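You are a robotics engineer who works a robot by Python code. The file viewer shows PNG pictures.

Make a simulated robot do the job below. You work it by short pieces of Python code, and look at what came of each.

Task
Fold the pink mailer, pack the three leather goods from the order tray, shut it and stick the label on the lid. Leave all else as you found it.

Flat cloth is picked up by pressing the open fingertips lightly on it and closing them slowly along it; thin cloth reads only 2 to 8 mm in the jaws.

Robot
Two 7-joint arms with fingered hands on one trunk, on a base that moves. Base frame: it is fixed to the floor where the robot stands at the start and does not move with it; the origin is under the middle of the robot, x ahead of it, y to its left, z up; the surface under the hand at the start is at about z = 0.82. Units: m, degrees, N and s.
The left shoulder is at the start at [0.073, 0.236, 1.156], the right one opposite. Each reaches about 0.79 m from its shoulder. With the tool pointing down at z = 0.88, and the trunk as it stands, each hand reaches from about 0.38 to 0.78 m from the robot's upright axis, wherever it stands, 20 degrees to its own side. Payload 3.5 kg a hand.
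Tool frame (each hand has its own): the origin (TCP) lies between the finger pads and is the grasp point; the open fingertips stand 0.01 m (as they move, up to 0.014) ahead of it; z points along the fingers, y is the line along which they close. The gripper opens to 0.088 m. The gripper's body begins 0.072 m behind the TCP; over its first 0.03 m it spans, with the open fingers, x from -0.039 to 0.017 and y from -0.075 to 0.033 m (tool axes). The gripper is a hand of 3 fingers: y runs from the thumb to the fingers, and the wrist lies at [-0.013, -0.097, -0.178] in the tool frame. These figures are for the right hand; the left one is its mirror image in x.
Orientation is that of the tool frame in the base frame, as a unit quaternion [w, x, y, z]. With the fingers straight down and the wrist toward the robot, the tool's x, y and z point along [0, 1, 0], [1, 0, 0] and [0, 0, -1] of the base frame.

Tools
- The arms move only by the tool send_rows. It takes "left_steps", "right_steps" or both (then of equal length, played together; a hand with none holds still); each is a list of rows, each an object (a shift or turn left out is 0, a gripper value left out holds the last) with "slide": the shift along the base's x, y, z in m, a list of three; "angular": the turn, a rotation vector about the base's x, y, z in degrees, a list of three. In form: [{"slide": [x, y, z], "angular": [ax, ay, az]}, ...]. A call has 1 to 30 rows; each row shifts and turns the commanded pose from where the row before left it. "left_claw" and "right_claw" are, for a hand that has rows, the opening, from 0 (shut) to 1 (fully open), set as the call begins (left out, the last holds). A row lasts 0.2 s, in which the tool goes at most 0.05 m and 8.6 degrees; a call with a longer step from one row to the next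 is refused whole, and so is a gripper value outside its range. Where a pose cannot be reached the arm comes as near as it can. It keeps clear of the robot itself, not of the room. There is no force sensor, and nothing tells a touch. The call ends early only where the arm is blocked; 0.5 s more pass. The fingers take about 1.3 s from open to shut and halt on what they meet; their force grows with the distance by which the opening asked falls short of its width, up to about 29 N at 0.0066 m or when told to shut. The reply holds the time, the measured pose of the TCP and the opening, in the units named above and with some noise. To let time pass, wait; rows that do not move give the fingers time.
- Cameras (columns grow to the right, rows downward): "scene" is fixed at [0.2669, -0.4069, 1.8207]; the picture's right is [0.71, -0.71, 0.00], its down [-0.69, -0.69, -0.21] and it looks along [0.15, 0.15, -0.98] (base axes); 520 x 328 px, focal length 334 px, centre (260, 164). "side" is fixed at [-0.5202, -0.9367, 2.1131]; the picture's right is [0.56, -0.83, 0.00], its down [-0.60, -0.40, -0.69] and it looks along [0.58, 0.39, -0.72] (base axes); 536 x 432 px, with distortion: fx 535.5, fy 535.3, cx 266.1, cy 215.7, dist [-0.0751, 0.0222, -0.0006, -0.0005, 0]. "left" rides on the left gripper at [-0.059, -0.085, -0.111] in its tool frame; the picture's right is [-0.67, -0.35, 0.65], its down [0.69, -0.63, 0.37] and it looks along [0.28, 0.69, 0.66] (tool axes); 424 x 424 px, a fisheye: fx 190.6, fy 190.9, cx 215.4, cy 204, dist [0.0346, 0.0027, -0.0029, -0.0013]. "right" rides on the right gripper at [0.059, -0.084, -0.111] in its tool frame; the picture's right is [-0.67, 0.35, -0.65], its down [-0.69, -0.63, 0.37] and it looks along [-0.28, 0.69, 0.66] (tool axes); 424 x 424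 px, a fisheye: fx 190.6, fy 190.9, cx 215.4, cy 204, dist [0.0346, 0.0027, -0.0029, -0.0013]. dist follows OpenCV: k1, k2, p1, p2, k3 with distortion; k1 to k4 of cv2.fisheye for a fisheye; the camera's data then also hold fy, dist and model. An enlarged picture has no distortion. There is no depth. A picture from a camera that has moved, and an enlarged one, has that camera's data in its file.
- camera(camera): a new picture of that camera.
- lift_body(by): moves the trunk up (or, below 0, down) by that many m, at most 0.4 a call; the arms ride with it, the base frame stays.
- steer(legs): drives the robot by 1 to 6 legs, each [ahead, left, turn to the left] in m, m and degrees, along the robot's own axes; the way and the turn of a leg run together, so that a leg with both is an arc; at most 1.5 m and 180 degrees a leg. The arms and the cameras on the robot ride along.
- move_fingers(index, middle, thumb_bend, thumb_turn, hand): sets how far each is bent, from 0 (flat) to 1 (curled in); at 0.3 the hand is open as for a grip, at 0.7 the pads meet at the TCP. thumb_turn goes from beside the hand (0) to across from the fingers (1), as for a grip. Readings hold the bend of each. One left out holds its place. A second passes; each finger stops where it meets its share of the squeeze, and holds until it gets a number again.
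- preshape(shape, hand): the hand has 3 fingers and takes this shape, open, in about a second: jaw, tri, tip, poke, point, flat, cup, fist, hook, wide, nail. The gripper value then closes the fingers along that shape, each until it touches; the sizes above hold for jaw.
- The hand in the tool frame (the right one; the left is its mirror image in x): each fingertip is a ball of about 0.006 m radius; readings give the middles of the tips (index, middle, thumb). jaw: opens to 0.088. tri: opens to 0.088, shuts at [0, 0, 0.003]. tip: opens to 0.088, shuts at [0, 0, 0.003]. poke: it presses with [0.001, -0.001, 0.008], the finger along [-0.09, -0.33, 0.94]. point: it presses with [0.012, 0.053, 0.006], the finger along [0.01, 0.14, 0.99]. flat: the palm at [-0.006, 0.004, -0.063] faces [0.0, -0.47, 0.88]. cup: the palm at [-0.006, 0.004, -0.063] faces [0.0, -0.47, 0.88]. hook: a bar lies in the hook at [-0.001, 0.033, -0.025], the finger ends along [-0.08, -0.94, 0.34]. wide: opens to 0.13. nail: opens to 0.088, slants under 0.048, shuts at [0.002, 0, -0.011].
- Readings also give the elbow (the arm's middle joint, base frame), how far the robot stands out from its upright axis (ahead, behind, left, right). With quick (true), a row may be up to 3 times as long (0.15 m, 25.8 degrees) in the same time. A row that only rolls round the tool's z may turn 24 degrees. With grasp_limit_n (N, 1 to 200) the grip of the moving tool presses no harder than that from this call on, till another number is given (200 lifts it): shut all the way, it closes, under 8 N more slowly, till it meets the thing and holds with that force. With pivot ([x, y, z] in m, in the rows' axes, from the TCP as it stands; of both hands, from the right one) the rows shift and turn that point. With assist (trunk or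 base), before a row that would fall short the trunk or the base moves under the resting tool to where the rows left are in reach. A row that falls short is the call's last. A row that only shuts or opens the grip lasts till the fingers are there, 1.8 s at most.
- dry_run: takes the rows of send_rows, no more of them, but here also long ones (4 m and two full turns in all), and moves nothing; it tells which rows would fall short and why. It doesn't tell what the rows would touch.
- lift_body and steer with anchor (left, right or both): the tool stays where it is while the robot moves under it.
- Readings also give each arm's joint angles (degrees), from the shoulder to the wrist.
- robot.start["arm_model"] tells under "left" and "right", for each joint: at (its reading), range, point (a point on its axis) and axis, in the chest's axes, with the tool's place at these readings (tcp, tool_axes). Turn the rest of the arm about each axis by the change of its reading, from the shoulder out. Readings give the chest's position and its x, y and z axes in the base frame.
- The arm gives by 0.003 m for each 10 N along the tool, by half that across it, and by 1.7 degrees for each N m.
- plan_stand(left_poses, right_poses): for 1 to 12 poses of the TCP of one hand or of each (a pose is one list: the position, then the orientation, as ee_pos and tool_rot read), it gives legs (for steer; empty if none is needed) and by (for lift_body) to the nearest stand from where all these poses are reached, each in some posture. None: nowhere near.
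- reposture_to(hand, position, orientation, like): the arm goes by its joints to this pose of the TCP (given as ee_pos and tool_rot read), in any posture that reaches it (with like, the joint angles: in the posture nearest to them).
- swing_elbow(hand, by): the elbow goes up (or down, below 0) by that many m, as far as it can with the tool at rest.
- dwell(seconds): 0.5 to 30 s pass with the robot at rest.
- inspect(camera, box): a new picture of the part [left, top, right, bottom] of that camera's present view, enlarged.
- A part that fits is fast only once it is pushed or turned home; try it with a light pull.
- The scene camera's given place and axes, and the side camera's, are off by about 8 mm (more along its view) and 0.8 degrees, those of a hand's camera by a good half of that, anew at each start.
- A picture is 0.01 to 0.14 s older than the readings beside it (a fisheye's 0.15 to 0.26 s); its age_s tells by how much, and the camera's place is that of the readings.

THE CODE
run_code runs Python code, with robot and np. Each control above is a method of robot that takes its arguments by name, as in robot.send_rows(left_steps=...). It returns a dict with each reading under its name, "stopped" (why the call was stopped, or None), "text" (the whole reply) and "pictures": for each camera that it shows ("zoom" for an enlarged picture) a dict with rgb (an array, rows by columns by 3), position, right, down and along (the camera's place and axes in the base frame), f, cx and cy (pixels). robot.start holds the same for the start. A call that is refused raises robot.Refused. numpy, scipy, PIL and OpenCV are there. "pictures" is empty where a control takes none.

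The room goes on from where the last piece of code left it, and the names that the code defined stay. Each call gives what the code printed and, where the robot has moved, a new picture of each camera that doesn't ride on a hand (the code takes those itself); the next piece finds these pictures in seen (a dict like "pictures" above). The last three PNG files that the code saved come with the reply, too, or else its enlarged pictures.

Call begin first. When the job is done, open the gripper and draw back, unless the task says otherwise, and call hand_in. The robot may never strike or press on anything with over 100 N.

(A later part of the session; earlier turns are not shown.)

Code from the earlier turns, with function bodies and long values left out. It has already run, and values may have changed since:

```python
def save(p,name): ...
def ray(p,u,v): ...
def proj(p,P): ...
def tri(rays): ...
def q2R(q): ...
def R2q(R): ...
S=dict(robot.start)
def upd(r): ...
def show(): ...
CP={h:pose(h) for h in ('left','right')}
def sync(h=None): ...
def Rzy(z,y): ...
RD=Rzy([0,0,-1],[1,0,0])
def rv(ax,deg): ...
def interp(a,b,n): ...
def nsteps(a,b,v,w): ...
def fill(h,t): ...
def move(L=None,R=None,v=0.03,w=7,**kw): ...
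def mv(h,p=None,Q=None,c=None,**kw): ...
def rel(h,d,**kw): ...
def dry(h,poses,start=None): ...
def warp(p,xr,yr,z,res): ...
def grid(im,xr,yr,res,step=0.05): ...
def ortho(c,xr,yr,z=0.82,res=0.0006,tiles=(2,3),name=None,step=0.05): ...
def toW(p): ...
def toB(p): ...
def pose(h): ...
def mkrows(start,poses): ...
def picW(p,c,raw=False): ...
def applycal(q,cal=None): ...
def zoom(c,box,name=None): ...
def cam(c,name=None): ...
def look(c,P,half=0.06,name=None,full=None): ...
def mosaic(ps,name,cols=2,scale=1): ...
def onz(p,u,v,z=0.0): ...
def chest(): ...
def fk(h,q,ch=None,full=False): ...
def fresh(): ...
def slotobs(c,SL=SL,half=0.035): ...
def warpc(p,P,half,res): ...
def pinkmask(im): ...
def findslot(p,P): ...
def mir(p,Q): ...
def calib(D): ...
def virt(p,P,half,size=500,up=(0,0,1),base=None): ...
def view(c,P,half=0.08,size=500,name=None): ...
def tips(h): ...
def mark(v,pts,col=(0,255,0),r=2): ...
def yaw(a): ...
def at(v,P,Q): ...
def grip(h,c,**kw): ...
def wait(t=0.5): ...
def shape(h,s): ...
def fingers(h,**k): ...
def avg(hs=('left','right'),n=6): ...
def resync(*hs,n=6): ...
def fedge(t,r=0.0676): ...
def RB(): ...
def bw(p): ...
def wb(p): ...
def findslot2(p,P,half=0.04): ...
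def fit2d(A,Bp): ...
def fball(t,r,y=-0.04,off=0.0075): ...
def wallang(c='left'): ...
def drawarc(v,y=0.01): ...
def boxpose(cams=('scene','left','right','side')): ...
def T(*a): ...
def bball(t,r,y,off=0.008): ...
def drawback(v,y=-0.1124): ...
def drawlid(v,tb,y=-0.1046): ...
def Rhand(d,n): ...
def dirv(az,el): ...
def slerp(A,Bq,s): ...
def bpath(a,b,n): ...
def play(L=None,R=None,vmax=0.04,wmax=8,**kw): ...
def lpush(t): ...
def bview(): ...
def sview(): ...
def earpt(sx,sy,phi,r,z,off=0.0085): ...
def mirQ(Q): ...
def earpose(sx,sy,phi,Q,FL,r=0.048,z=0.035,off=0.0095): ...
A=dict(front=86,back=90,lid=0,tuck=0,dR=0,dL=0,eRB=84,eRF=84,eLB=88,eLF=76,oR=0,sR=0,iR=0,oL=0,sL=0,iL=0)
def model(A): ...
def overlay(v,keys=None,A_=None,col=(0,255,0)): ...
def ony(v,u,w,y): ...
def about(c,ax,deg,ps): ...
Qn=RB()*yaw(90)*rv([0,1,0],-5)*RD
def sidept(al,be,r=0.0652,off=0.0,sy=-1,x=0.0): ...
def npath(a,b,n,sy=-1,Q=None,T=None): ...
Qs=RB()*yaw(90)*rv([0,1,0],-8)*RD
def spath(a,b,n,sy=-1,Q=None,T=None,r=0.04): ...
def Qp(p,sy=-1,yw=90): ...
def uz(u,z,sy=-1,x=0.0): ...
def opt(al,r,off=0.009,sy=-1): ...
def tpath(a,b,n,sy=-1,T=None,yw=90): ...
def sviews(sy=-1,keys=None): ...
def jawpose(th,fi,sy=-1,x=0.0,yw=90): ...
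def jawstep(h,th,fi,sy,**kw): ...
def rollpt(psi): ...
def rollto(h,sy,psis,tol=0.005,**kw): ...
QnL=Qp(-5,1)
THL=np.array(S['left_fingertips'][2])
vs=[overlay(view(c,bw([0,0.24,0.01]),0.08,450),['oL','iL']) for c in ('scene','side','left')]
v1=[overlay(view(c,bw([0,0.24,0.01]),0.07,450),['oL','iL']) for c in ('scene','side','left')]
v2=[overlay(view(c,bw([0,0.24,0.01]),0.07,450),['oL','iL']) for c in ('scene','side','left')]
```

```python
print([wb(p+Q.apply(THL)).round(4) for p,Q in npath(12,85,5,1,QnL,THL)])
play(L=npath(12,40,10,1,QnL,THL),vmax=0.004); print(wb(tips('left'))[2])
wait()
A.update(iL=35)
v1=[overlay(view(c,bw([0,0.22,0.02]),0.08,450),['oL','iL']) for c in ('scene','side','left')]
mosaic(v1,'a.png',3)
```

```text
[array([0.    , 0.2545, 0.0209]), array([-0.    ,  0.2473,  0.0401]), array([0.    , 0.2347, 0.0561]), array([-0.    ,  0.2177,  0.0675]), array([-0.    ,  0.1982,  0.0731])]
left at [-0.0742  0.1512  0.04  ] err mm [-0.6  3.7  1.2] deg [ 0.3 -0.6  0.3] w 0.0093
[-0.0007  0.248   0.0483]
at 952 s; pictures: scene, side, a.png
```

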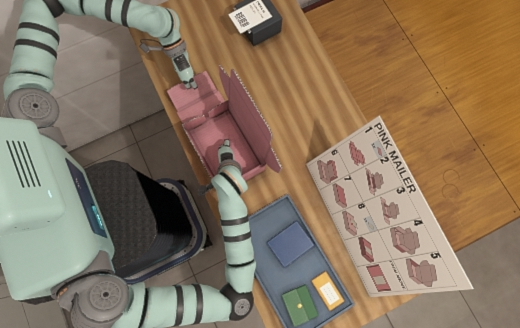

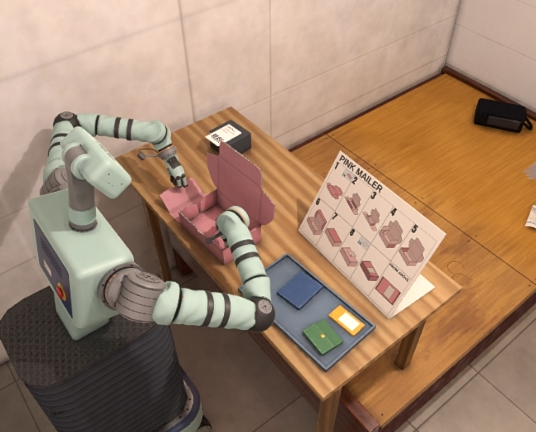

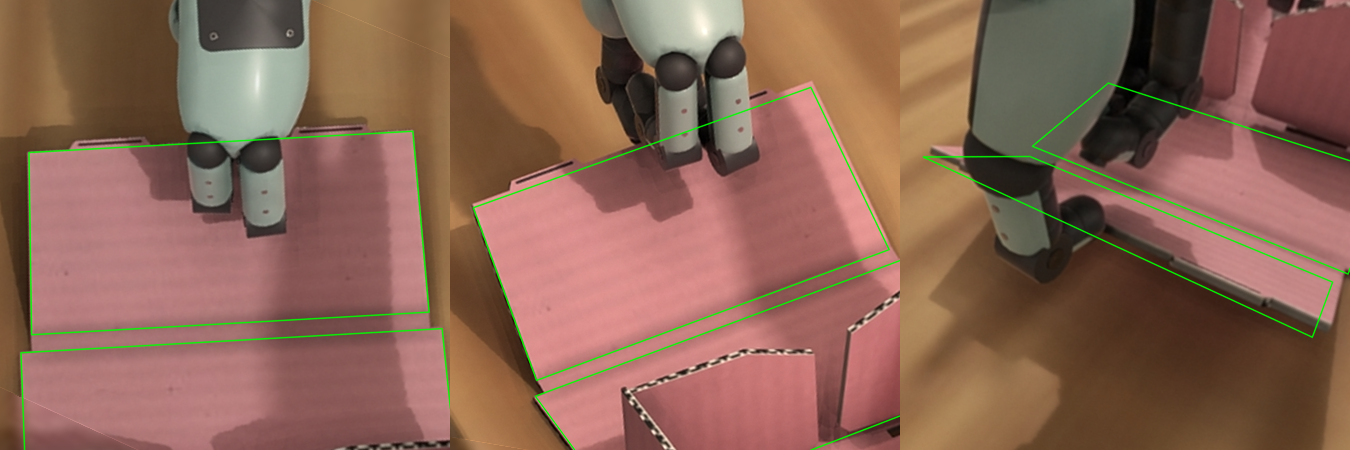

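```python
play(L=npath(40,85,15,1,QnL,THL),vmax=0.004); print(wb(tips('left'))[2])
wait()
A.update(iL=80)
v1=[overlay(view(c,bw([0,0.20,0.03]),0.085,450),['oL','iL']) for c in ('scene','side','left')]
mosaic(v1,'a.png',3)
```

```text
left at [-0.0708  0.1038  0.065 ] err mm [ 0.1 -0.8  2.3] deg [ 0.3 -0.6  0.3] w 0.0068
[0.0002 0.1973 0.075 ]
at 959 s; pictures: scene, side, a.png
```

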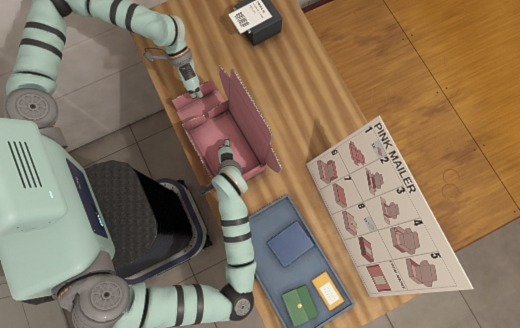

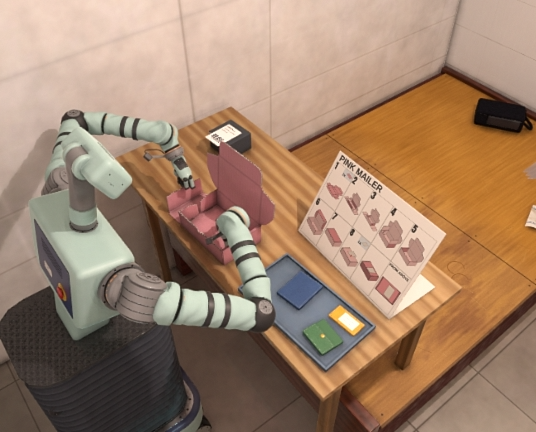

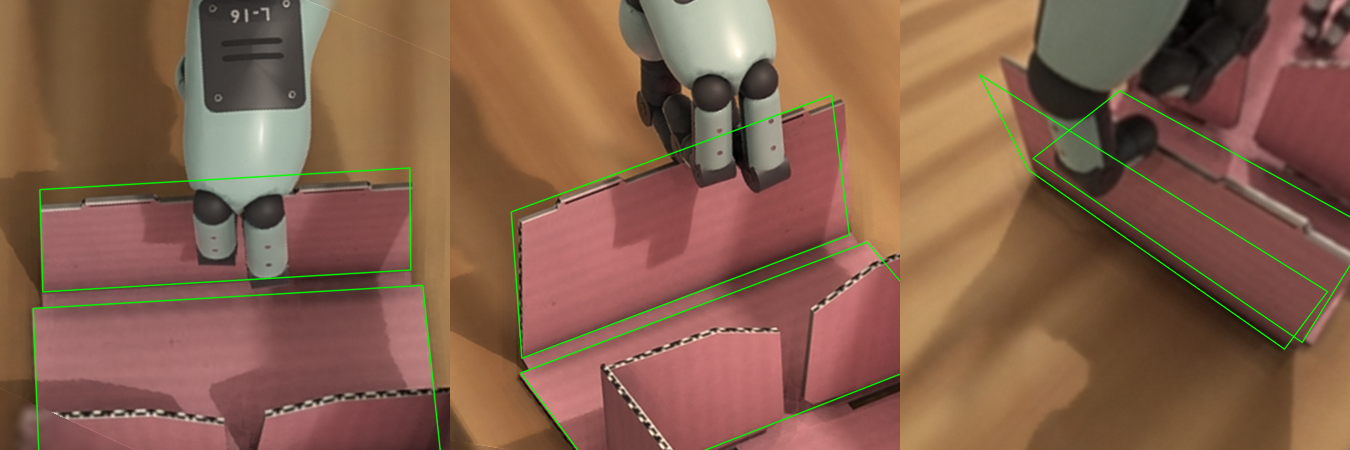

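```python
mv('left',*at(THL,bw([0,0.275,0.075]),QnL),v=0.012,quiet=True)
QsL=Qp(-8,1)
mv('left',bw([0,0.35,0.06]),QsL,v=0.02); print(toW(S['left_elbow']))
shape('left','flat'); print(S['left_fingertips'],S['left_bend'])
FTL=np.array(S['left_fingertips'][:2]).mean(0); print(FTL)
A.update(iL=44)
vs=[overlay(view(c,bw([0,0.20,0.03]),0.1,450),['oL','iL']) for c in ('scene','side','left')]
mosaic(vs,'a.png',3)
for p,Q in spath(0,3,4,1,QsL,FTL): print(wb(p).round(4),wb(p+Q.apply(FTL)).round(4))
print(dry('left',spath(0,3,7,1,QsL,FTL)))
```

```text
left at [-0.0837  0.2755  0.0595] err mm [-0.9 -1.3 -0.5] deg [ 0.1 -0.5  0. ] w 0.0072
[-0.3662  0.4284  0.2757]
[[-0.0089, 0.0805, -0.0209], [0.01, 0.0887, -0.0157], [-0.0332, 0.0472, -0.0391]] [0.0, 0.0, 0.7, 0.0]
[ 0.0006  0.0846 -0.0183]
[-0.0006  0.3087 -0.0101] [-0.      0.2275  0.0198]
[-0.0006  0.2982  0.0076] [-0.      0.217   0.0375]
[-0.0006  0.2756  0.0399] [-0.      0.1944  0.0698]
[-0.0005  0.2408  0.0576] [0.     0.1595 0.0875]
every row is in reach
left fingertips at the last pose, as now bent (base frame): [[0.402, 0.014, 0.91], [0.418, 0.001, 0.906], [0.387, 0.055, 0.923]]
at 966 s; pictures: scene, side, a.png
```

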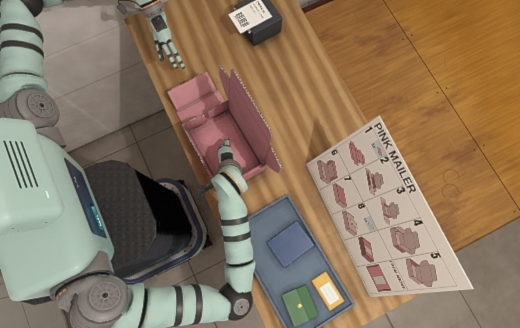

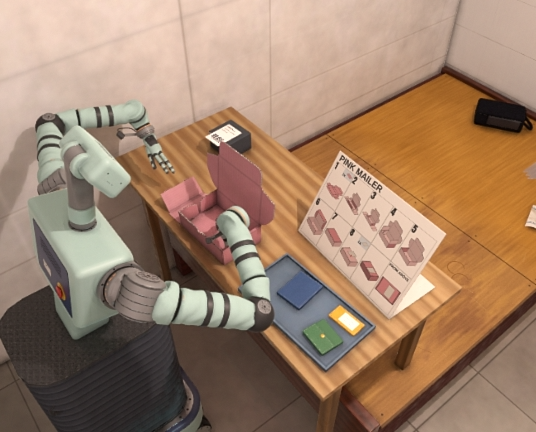

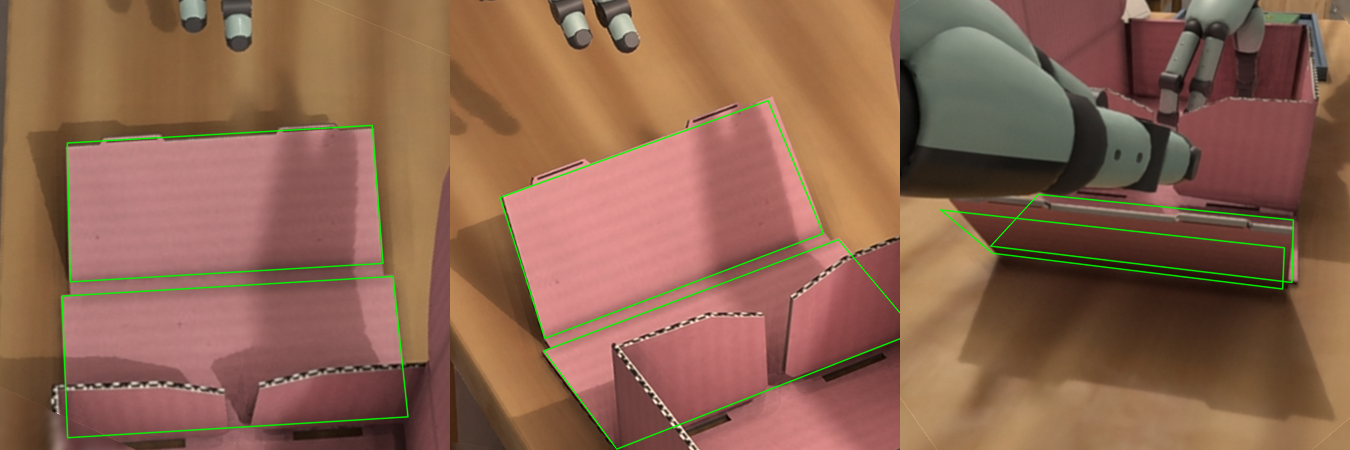

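```python
fingers('left',index=0.02,middle=0.09)
FTL=np.array(S['left_fingertips'][:2]).mean(0); print(FTL)
sp=spath(0,3,19,1,QsL,FTL,r=0.036)
p,Q=sp[0]
mv('left',p+RB().apply([0,0.03,0.0]),Q,v=0.015); print(toW(S['left_elbow']))
mv('left',p,Q,v=0.008,quiet=True)
play(L=sp[1:13],vmax=0.005); wait(); print(wb(tips('left')))
A.update(oL=20,iL=67)
v1=[overlay(view(c,bw([0,0.18,0.04]),0.1,450),['oL','iL']) for c in ('scene','side','left')]
play(L=sp[13:],vmax=0.005); wait(); print(wb(tips('left')))
A.update(oL=36,iL=84)
v2=[overlay(view(c,bw([0,0.18,0.04]),0.1,450),['oL','iL']) for c in ('scene','side','left')]
mosaic(v1+v2,'a.png',3)
```

```text
left bend [0.02, 0.09, 0.7, 0.01] tips [[-0.0087, 0.0798, -0.019], [0.0097, 0.0793, -0.0082], [-0.0332, 0.0472, -0.0391]]
[ 0.0005  0.0795 -0.0136]
left at [-0.0822  0.257  -0.0057] err mm [-0.  -0.9  1.4] deg [ 0.1 -0.5  0. ] w 0.0303
[-0.3551  0.4254  0.2325]
left at [-0.0767  0.1982  0.0413] err mm [ 1.9  0.2 -0. ] deg [ 0.1 -0.5  0.1] w 0.0303
[[-0.0089  0.1937  0.0719]
 [ 0.0099  0.1931  0.0606]
 [-0.0324  0.2297  0.0862]]
left at [-0.0768  0.1655  0.0584] err mm [-0.3  0.2 -1.1] deg [ 0.  -0.5 -0.1] w 0.0309
[[-0.0099  0.1605  0.0908]
 [ 0.0103  0.1609  0.078 ]
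 [-0.0342  0.1976  0.1039]]
at 983 s; pictures: scene, side, a.png
```

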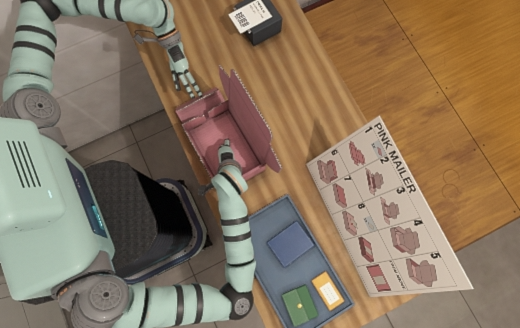

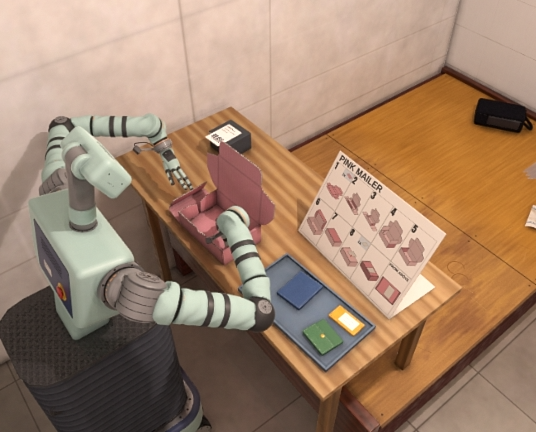

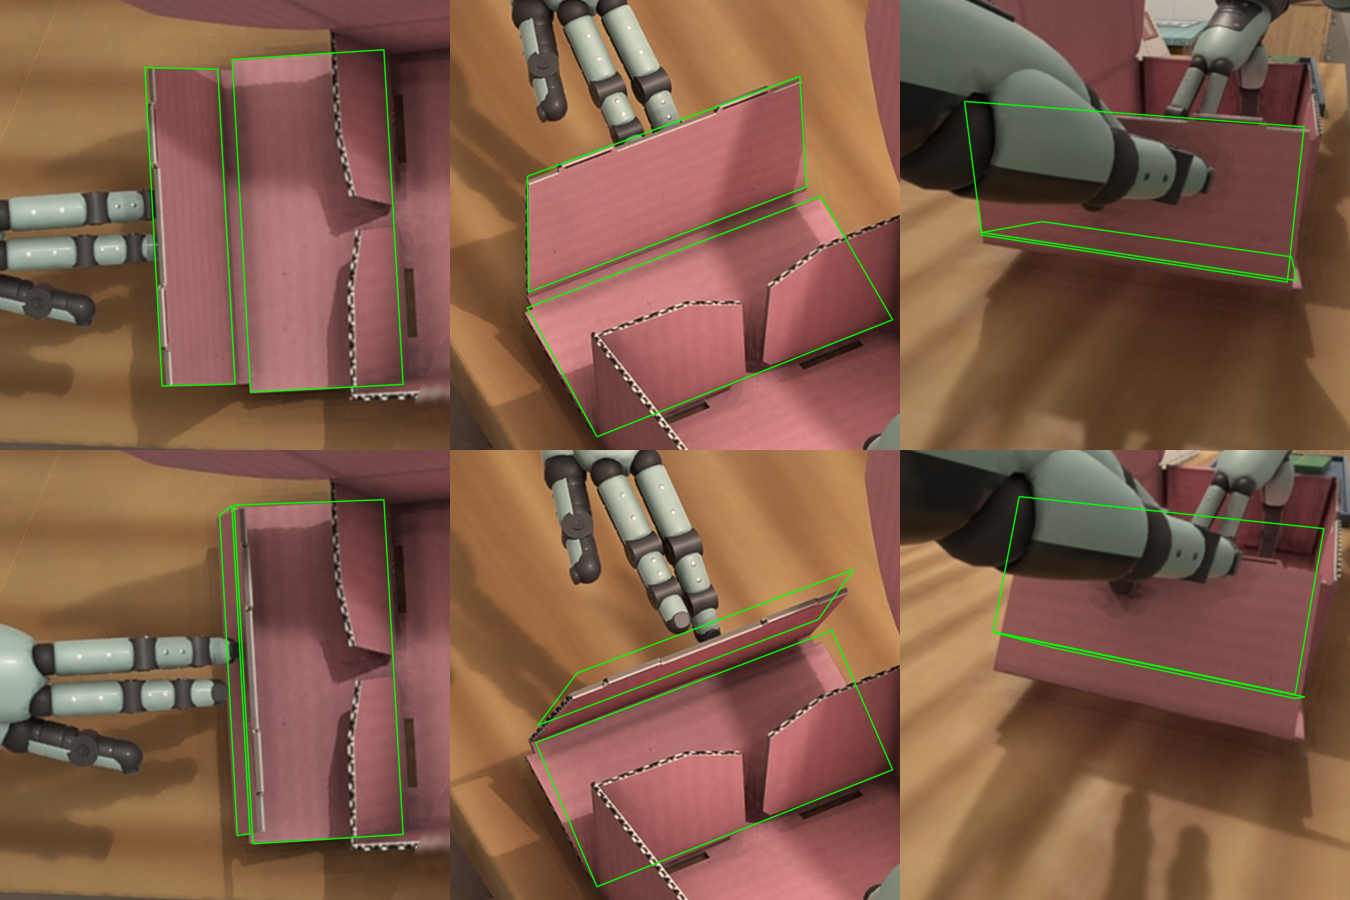

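```python
mv('left',*at(FTL,bw([0,0.235,0.06]),QsL),v=0.012,quiet=True)
mv('left',*at(FTL,bw([0,0.225,0.014]),QsL),v=0.012)
wait()
A.update(oL=10,sL=35,iL=35)
vs=[overlay(view(c,bw([0,0.18,0.03]),0.1,450),['oL','iL']) for c in ('scene','side','left')]
mosaic(vs,'a.png',3)
```

```text
left at [-0.0801  0.2276 -0.0103] err mm [ 0.3 -1.1  0.2] deg [ 0.1 -0.4  0.1] w 0.0309
at 991 s; pictures: scene, side, a.png
```

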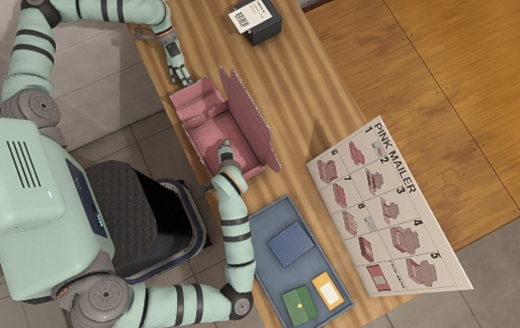

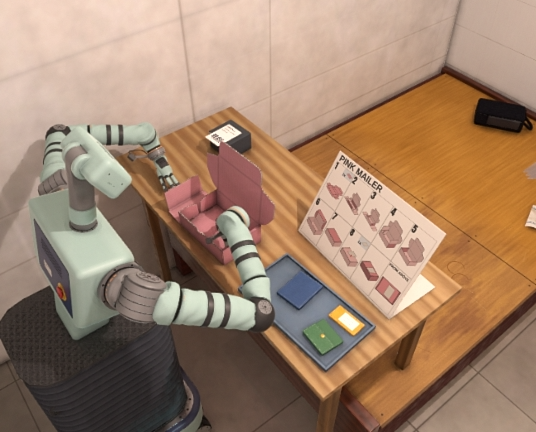

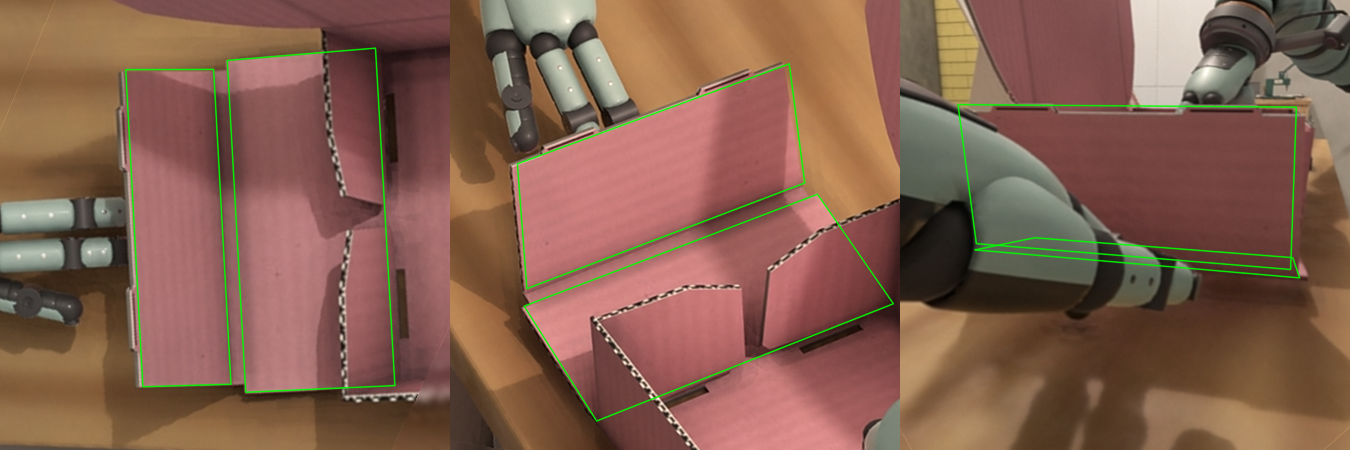

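```python
fingers('left',index=0.04,middle=0.0)
MTL=np.array(S['left_fingertips'][1])
mv('left',*at(MTL,uz(0.09,0.009,1,0.008),QsL),v=0.006,quiet=True); print(wb(tips('left')))
mv('left',*at(MTL,uz(0.067,0.009,1,0.008),QsL),v=0.004,quiet=True); wait(); print(wb(tips('left')))
pp=[at(MTL,opt(al,np.interp(al,[14,40],[0.066,0.060]),0.0078,1)+RB().apply([0.008,0,0]),QsL) for al in np.linspace(14,50,13)]
play(L=pp,vmax=0.004); wait(); print(wb(tips('left')))
A.update(oL=50)
vs=[overlay(view(c,bw([0,0.15,0.04]),0.1,450),['oL','iL']) for c in ('scene','side','left')]
mosaic(vs,'a.png',3)
```

```text
left bend [0.04, 0.01, 0.7, 0.0] tips [[-0.0092, 0.0769, -0.0175], [0.0081, 0.0888, -0.0158], [-0.0332, 0.0472, -0.0391]]
[[-0.0095  0.216   0.008 ]
 [ 0.0079  0.2041  0.0081]
 [-0.0337  0.2484  0.0251]]
[[-0.0094  0.1933  0.0093]
 [ 0.0086  0.1802  0.0105]
 [-0.0336  0.2256  0.0264]]
left at [-0.0768  0.1717  0.0175] err mm [-0.2 -0.5  1.9] deg [ 0.3 -0.4  0.1] w 0.0301
[[-0.0088  0.1713  0.0442]
 [ 0.0132  0.1592  0.0434]
 [-0.0329  0.2037  0.0615]]
at 1002 s; pictures: scene, side, a.png
```

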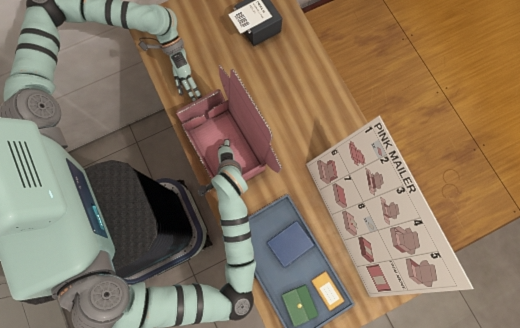

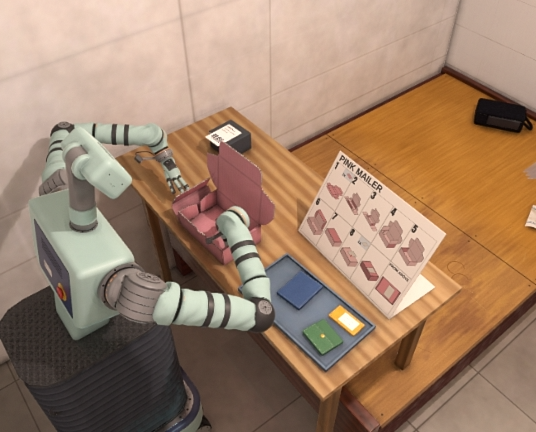

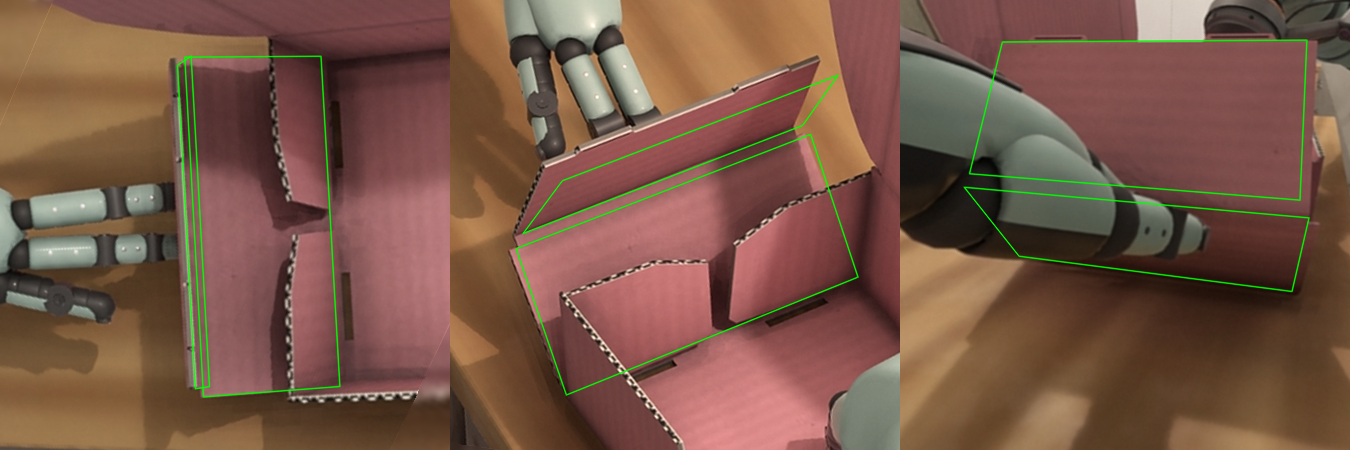

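```python
mv('left',*at(MTL,uz(0.12,0.03,1,0.008),QsL),v=0.012,quiet=True)
mv('left',bw([0,0.30,0.09]),QsL,v=0.02,quiet=True)
shape('left','jaw'); grip('left',1.0); wait(); fingers('left',index=0.15,middle=0.17)
TJL=np.array(S['left_fingertips'][2])
tp=tpath(24,92,18,1,TJL)
p,Q=tp[0]
print(dry('left',[(p+RB().apply([0,0.05,0.02]),Q)]+tp))
mv('left',p+RB().apply([0,0.05,0.02]),Q,v=0.02); print(toW(S['left_elbow']),wb(tips('left')))
wait()
A.update(oL=27,sL=33,iL=33)
vs=[overlay(view(c,bw([0,0.17,0.05]),0.12,450),['oL','iL']) for c in ('scene','side','left')]
mosaic(vs,'a.png',3)
```

```text
left bend [0.16, 0.17, 0.34, 0.99] tips [[-0.0069, 0.0657, -0.0061], [0.0093, 0.0683, -0.0022], [0.0003, -0.05, 0.0009]]
every row is in reach
left fingertips at the last pose, as now bent (base frame): [[0.374, -0.097, 0.973], [0.388, -0.105, 0.972], [0.4, -0.029, 0.882]]
left at [-0.0735  0.1227  0.0791] err mm [ 0.2 -0.1  2. ] deg [-0.1 -0.2  0.1] w 0.1017
[-0.3498  0.3985  0.1356] [[-0.0071  0.1515  0.1289]
 [ 0.0092  0.1468  0.1268]
 [ 0.0003  0.232   0.0447]]
at 1015 s; pictures: scene, side, a.png
```

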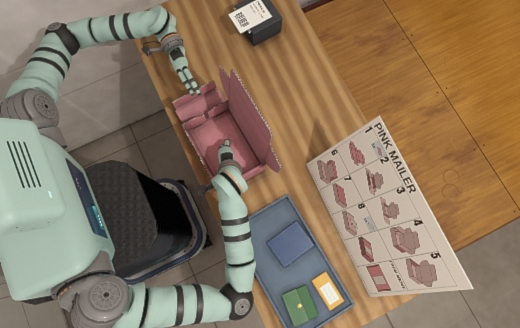

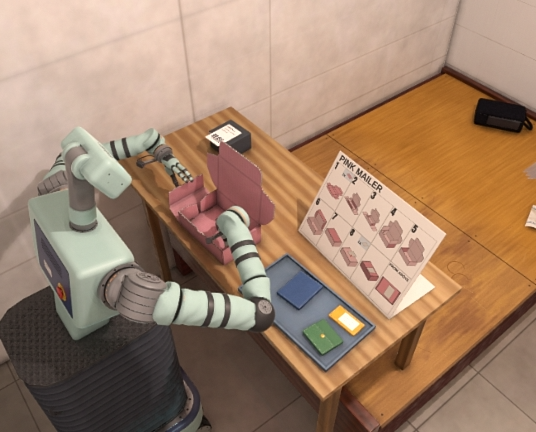

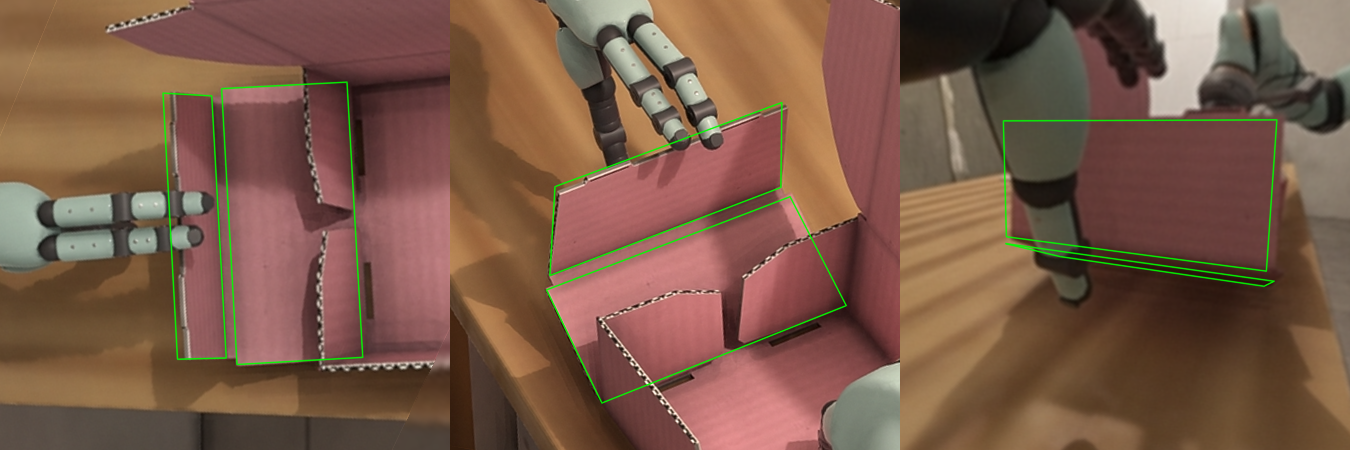

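```python
tp=tpath(25,92,18,1,TJL)
p,Q=tp[0]
mv('left',p+RB().apply([0,0.02,0.002]),Q,v=0.01,quiet=True)
mv('left',p,Q,v=0.005,quiet=True)
play(L=tp[1:10],vmax=0.005); wait(); print(wb(tips('left')))
A.update(oL=60,sL=35,iL=35)
v1=[overlay(view(c,bw([0,0.13,0.06]),0.11,450),['oL','iL']) for c in ('scene','side','left')]
play(L=tp[10:],vmax=0.005); wait(); print(wb(tips('left')))
A.update(oL=90)
v2=[overlay(view(c,bw([0,0.11,0.07]),0.11,450),['oL','iL']) for c in ('right','side','left')]
mosaic(v1+v2,'a.png',3)
```

```text
left at [-0.0702  0.0436  0.0864] err mm [-1.2 -0.6  1.4] deg [0.1 0.1 0.1] w 0.1046
[[-0.0094  0.074   0.1399]
 [ 0.0077  0.0702  0.1365]
 [-0.0025  0.1525  0.0484]]
left at [-0.0676  0.0162  0.0991] err mm [-0.3 -0.2  0.4] deg [ 0.3  0.  -0.1] w 0.1051
[[-0.0087  0.0486  0.1544]
 [ 0.0084  0.0446  0.1512]
 [-0.0009  0.1249  0.0598]]
at 1027 s; pictures: scene, side, a.png
```

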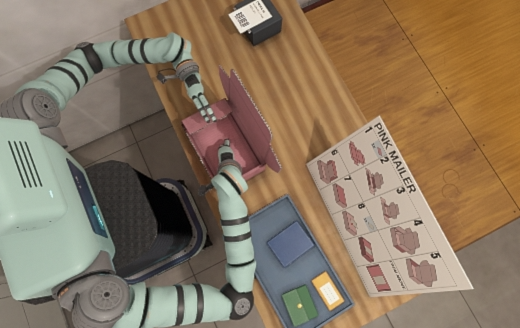

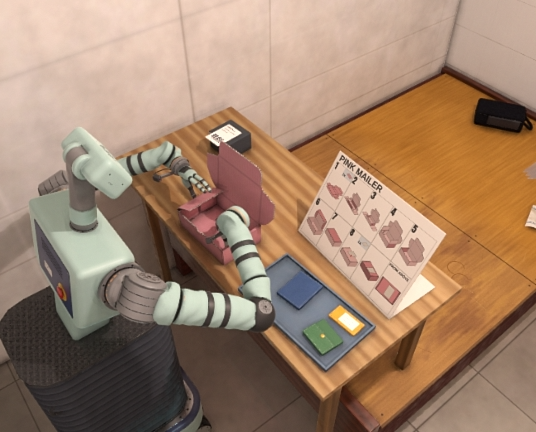

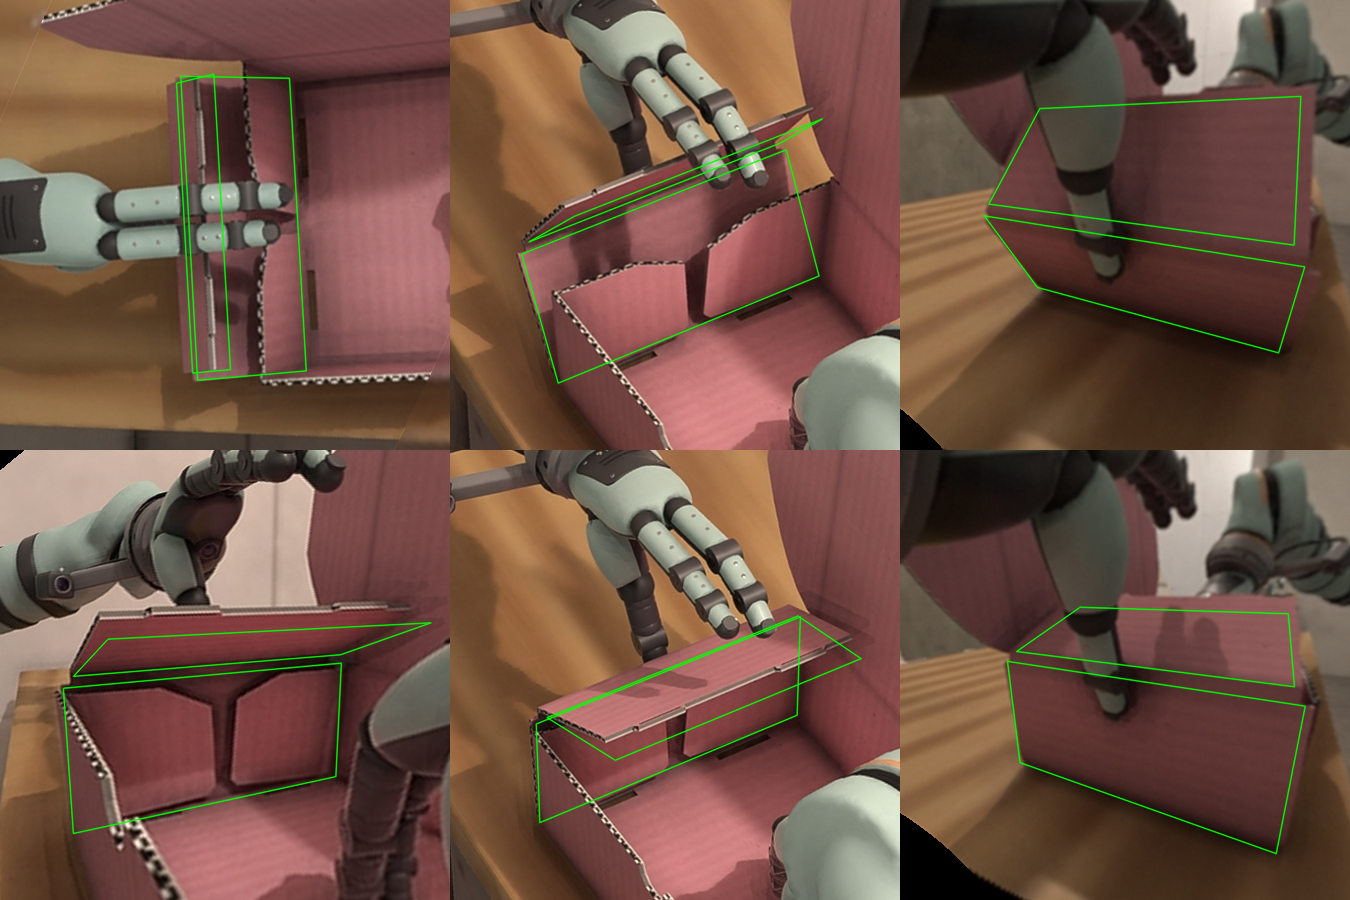

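```python
A.update(oL=89,sL=31,iL=31,front=90,back=90)
K=['front','back','oL']
vs=[overlay(view('side',bw([-0.07,0.11,0.05]),0.045,450),K),overlay(view('right',bw([-0.07,0.11,0.05]),0.045,450),K),overlay(view('scene',bw([-0.07,0.11,0.06]),0.045,450),K),
    overlay(view('side',bw([0.07,0.11,0.06]),0.045,450),K),overlay(view('right',bw([0.07,0.11,0.05]),0.045,450),K),overlay(view('scene',bw([0.07,0.11,0.06]),0.045,450),K)]
mosaic(vs,'a.png',3)
```

```text
at 1031 s; pictures: a.png
```

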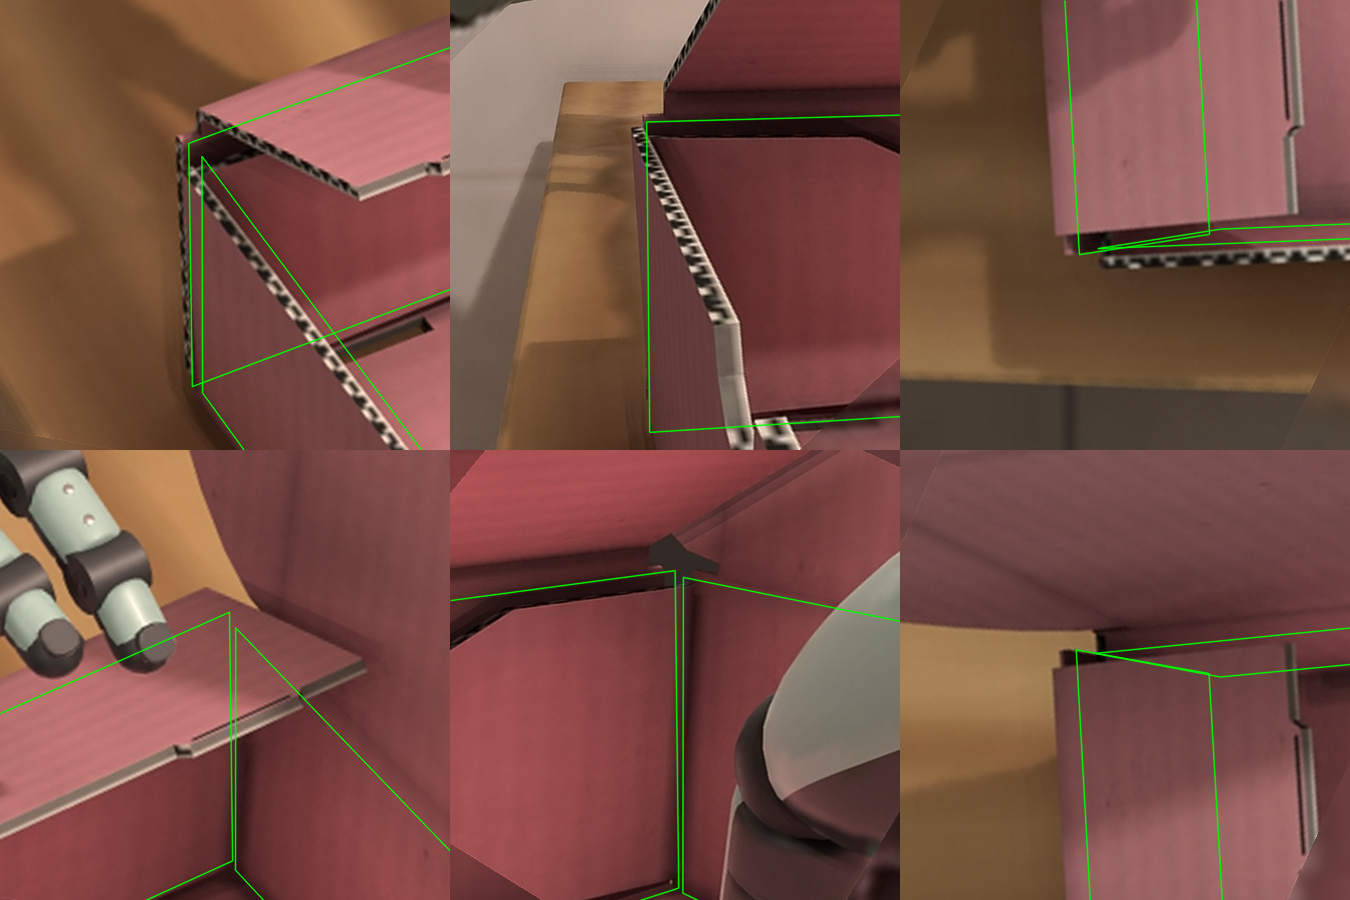

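```python
A.update(front=87.5,back=86)
mv('left',*at(TJL,uz(0.0085,0.040,1,0.014),Qp(-48,1)),v=0.005,quiet=True)
grip('left',1.0,grasp_limit_n=12); wait(); print(wb(tips('left')))
ok=rollto('left',1,[-22,-8,5,18,30,42],x=0.014)
A.update(oL=90,sL=66,iL=66)
vs=[overlay(view(c,bw([0,0.10,0.05]),0.1,450),['oL','iL']) for c in ('right','side','left')]
mosaic(vs,'a.png',3)
```

```text
[[0.0073 0.0557 0.1158]
 [0.0208 0.053  0.1161]
 [0.0132 0.1233 0.0415]]
-22 claw 0.76 finger err [-0.4  0.9] thumb err [ 0.4 -1. ] tcp err [-0.9  0.3  1.5]
-8 claw 0.72 finger err [ 2.  -1.8] thumb err [-1.8  1.7] tcp err [-0.   0.1  1.2]
5 claw 0.69 finger err [1.5 0.5] thumb err [-0.4  2.8] tcp err [-0.2  0.5  2. ]
18 claw 0.63 finger err [2.5 0.2] thumb err [-2.5  2.1] tcp err [-1.  -0.6  2. ]
30 claw 0.58 finger err [1.5 1.6] thumb err [0.1 2.1] tcp err [0.4 0.4 2.4]
42 claw 0.5 finger err [ 3.9 -0.1] thumb err [-1.5  1.8] tcp err [ 0.6 -0.4  1.5]
at 1046 s; pictures: scene, side, a.png
```

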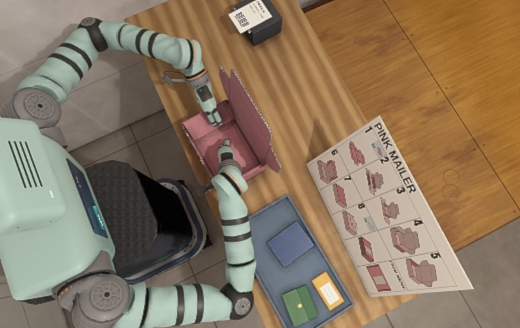

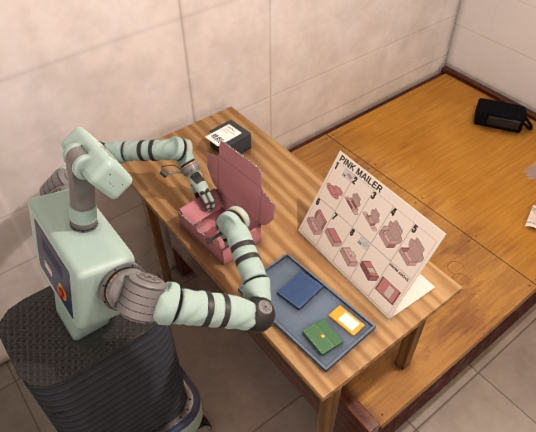

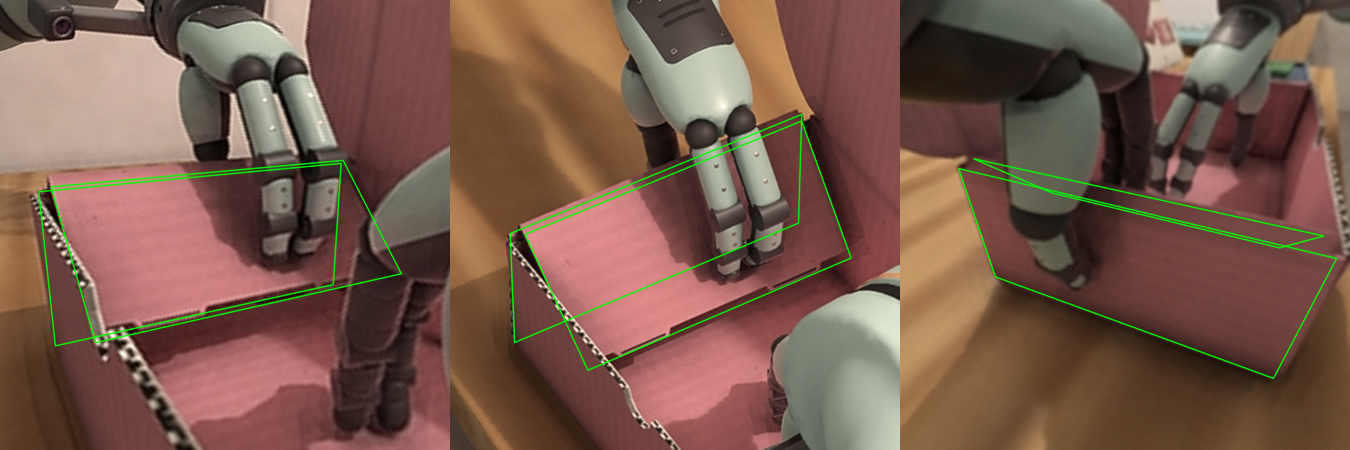

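```python
ok=rollto('left',1,[52,62,72,80,87,92],x=0.014)
A.update(oL=90,sL=88,iL=88)
vs=[overlay(view(c,bw([0,0.10,0.04]),0.09,450),['oL','iL']) for c in ('right','side','left')]
vs+=[view('side',bw([-0.07,0.11,0.05]),0.035,450),view('right',bw([-0.039,0.105,0.008]),0.04,450),view('scene',bw([0,0.11,0.04]),0.09,450)]
mosaic(vs,'a.png',3)
```

```text
52 claw 0.44 finger err [0.9 0.1] thumb err [1.3 1.3] tcp err [-0.3 -0.6  1.5]
62 claw 0.37 finger err [2.9 1.3] thumb err [-1.9  1.3] tcp err [-0.9 -0.7  2. ]
72 claw 0.29 finger err [0.  1.4] thumb err [-1.2  2.3] tcp err [-0.6 -1.3  1.8]
80 claw 0.22 finger err [ 0.7 -0. ] thumb err [-2.2  1. ] tcp err [ 0.9 -0.9  0.2]
87 claw 0.15 finger err [0.4 2.3] thumb err [-0.9  3.1] tcp err [-1.  -0.3  2.1]
92 claw 0.11 finger err [-4.2  1.3] thumb err [-3.3  3.2] tcp err [ 0.1 -2.9  1.7]
at 1060 s; pictures: scene, side, a.png
```

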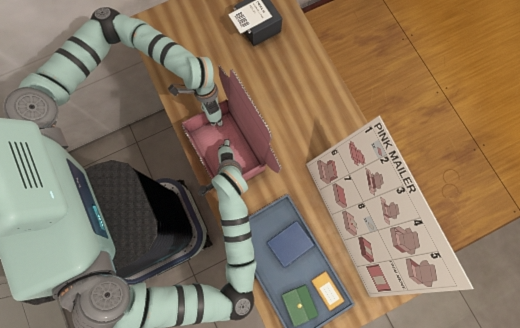

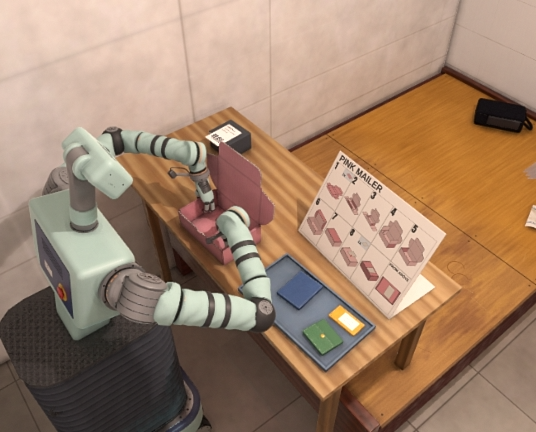

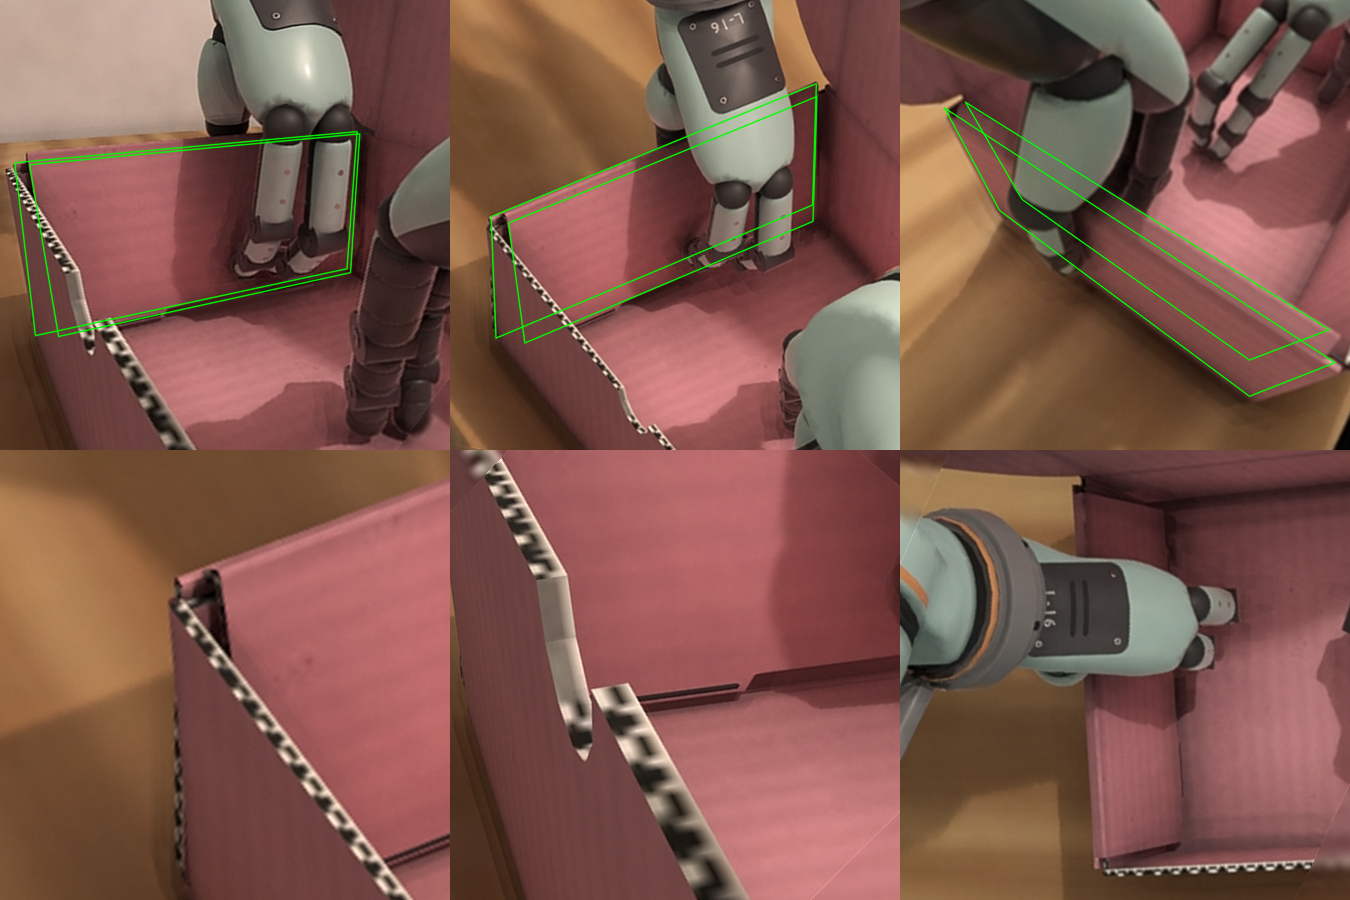

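```python
print(wb(tips('left')),wb(CP['left'][0]),S['left_gripper_width'])
mv('left',bw([0.014,0.1118,0.026]),Qp(0,1),c=0.115,grasp_limit_n=6,v=0.003,w=2); wait()
print(wb(tips('left')),S['left_gripper_width'])
v0=[view('right',bw([-0.039,0.105,0.008]),0.04,450),view('side',bw([-0.02,0.105,0.008]),0.04,450),view('scene',bw([-0.039,0.108,0.003]),0.04,450)]
for v in v0: mark(v,bw(np.array([[-0.039+sx*0.015,0.1086+sy*0.0022,0.0027] for sx in(-1,1) for sy in (-1,1)])),r=1)
rel('right',[0,0,0.02],v=0.008,quiet=True)
rel('right',[0,0,0.08],quiet=True)
grip('right',0.0,grasp_limit_n=200)
QkR=RB()*yaw(88)*RD
print(dry('right',[(bw([-0.046,0.109,0.11]),QkR),(bw([-0.046,0.109,0.06]),QkR)]))
mosaic(v0,'a.png',3)
```

```text
[[0.0083 0.0992 0.022 ]
 [0.0225 0.0975 0.0231]
 [0.0134 0.1202 0.0312]] [0.014  0.1123 0.027 ] 0.0168
left at [-0.0541  0.0389  0.0267] err mm [ 0.2 -0.9  0.7] deg [-0.  -0.4 -0.1] w 0.0156
[[0.0097 0.0991 0.0236]
 [0.0227 0.0978 0.025 ]
 [0.0145 0.1221 0.025 ]] 0.0156
every row is in reach
right fingertips at the last pose, as now bent (base frame): [[0.351, -0.028, 0.877], [0.364, -0.031, 0.877], [0.354, -0.035, 0.877]]
at 1072 s; pictures: scene, side, a.png
```

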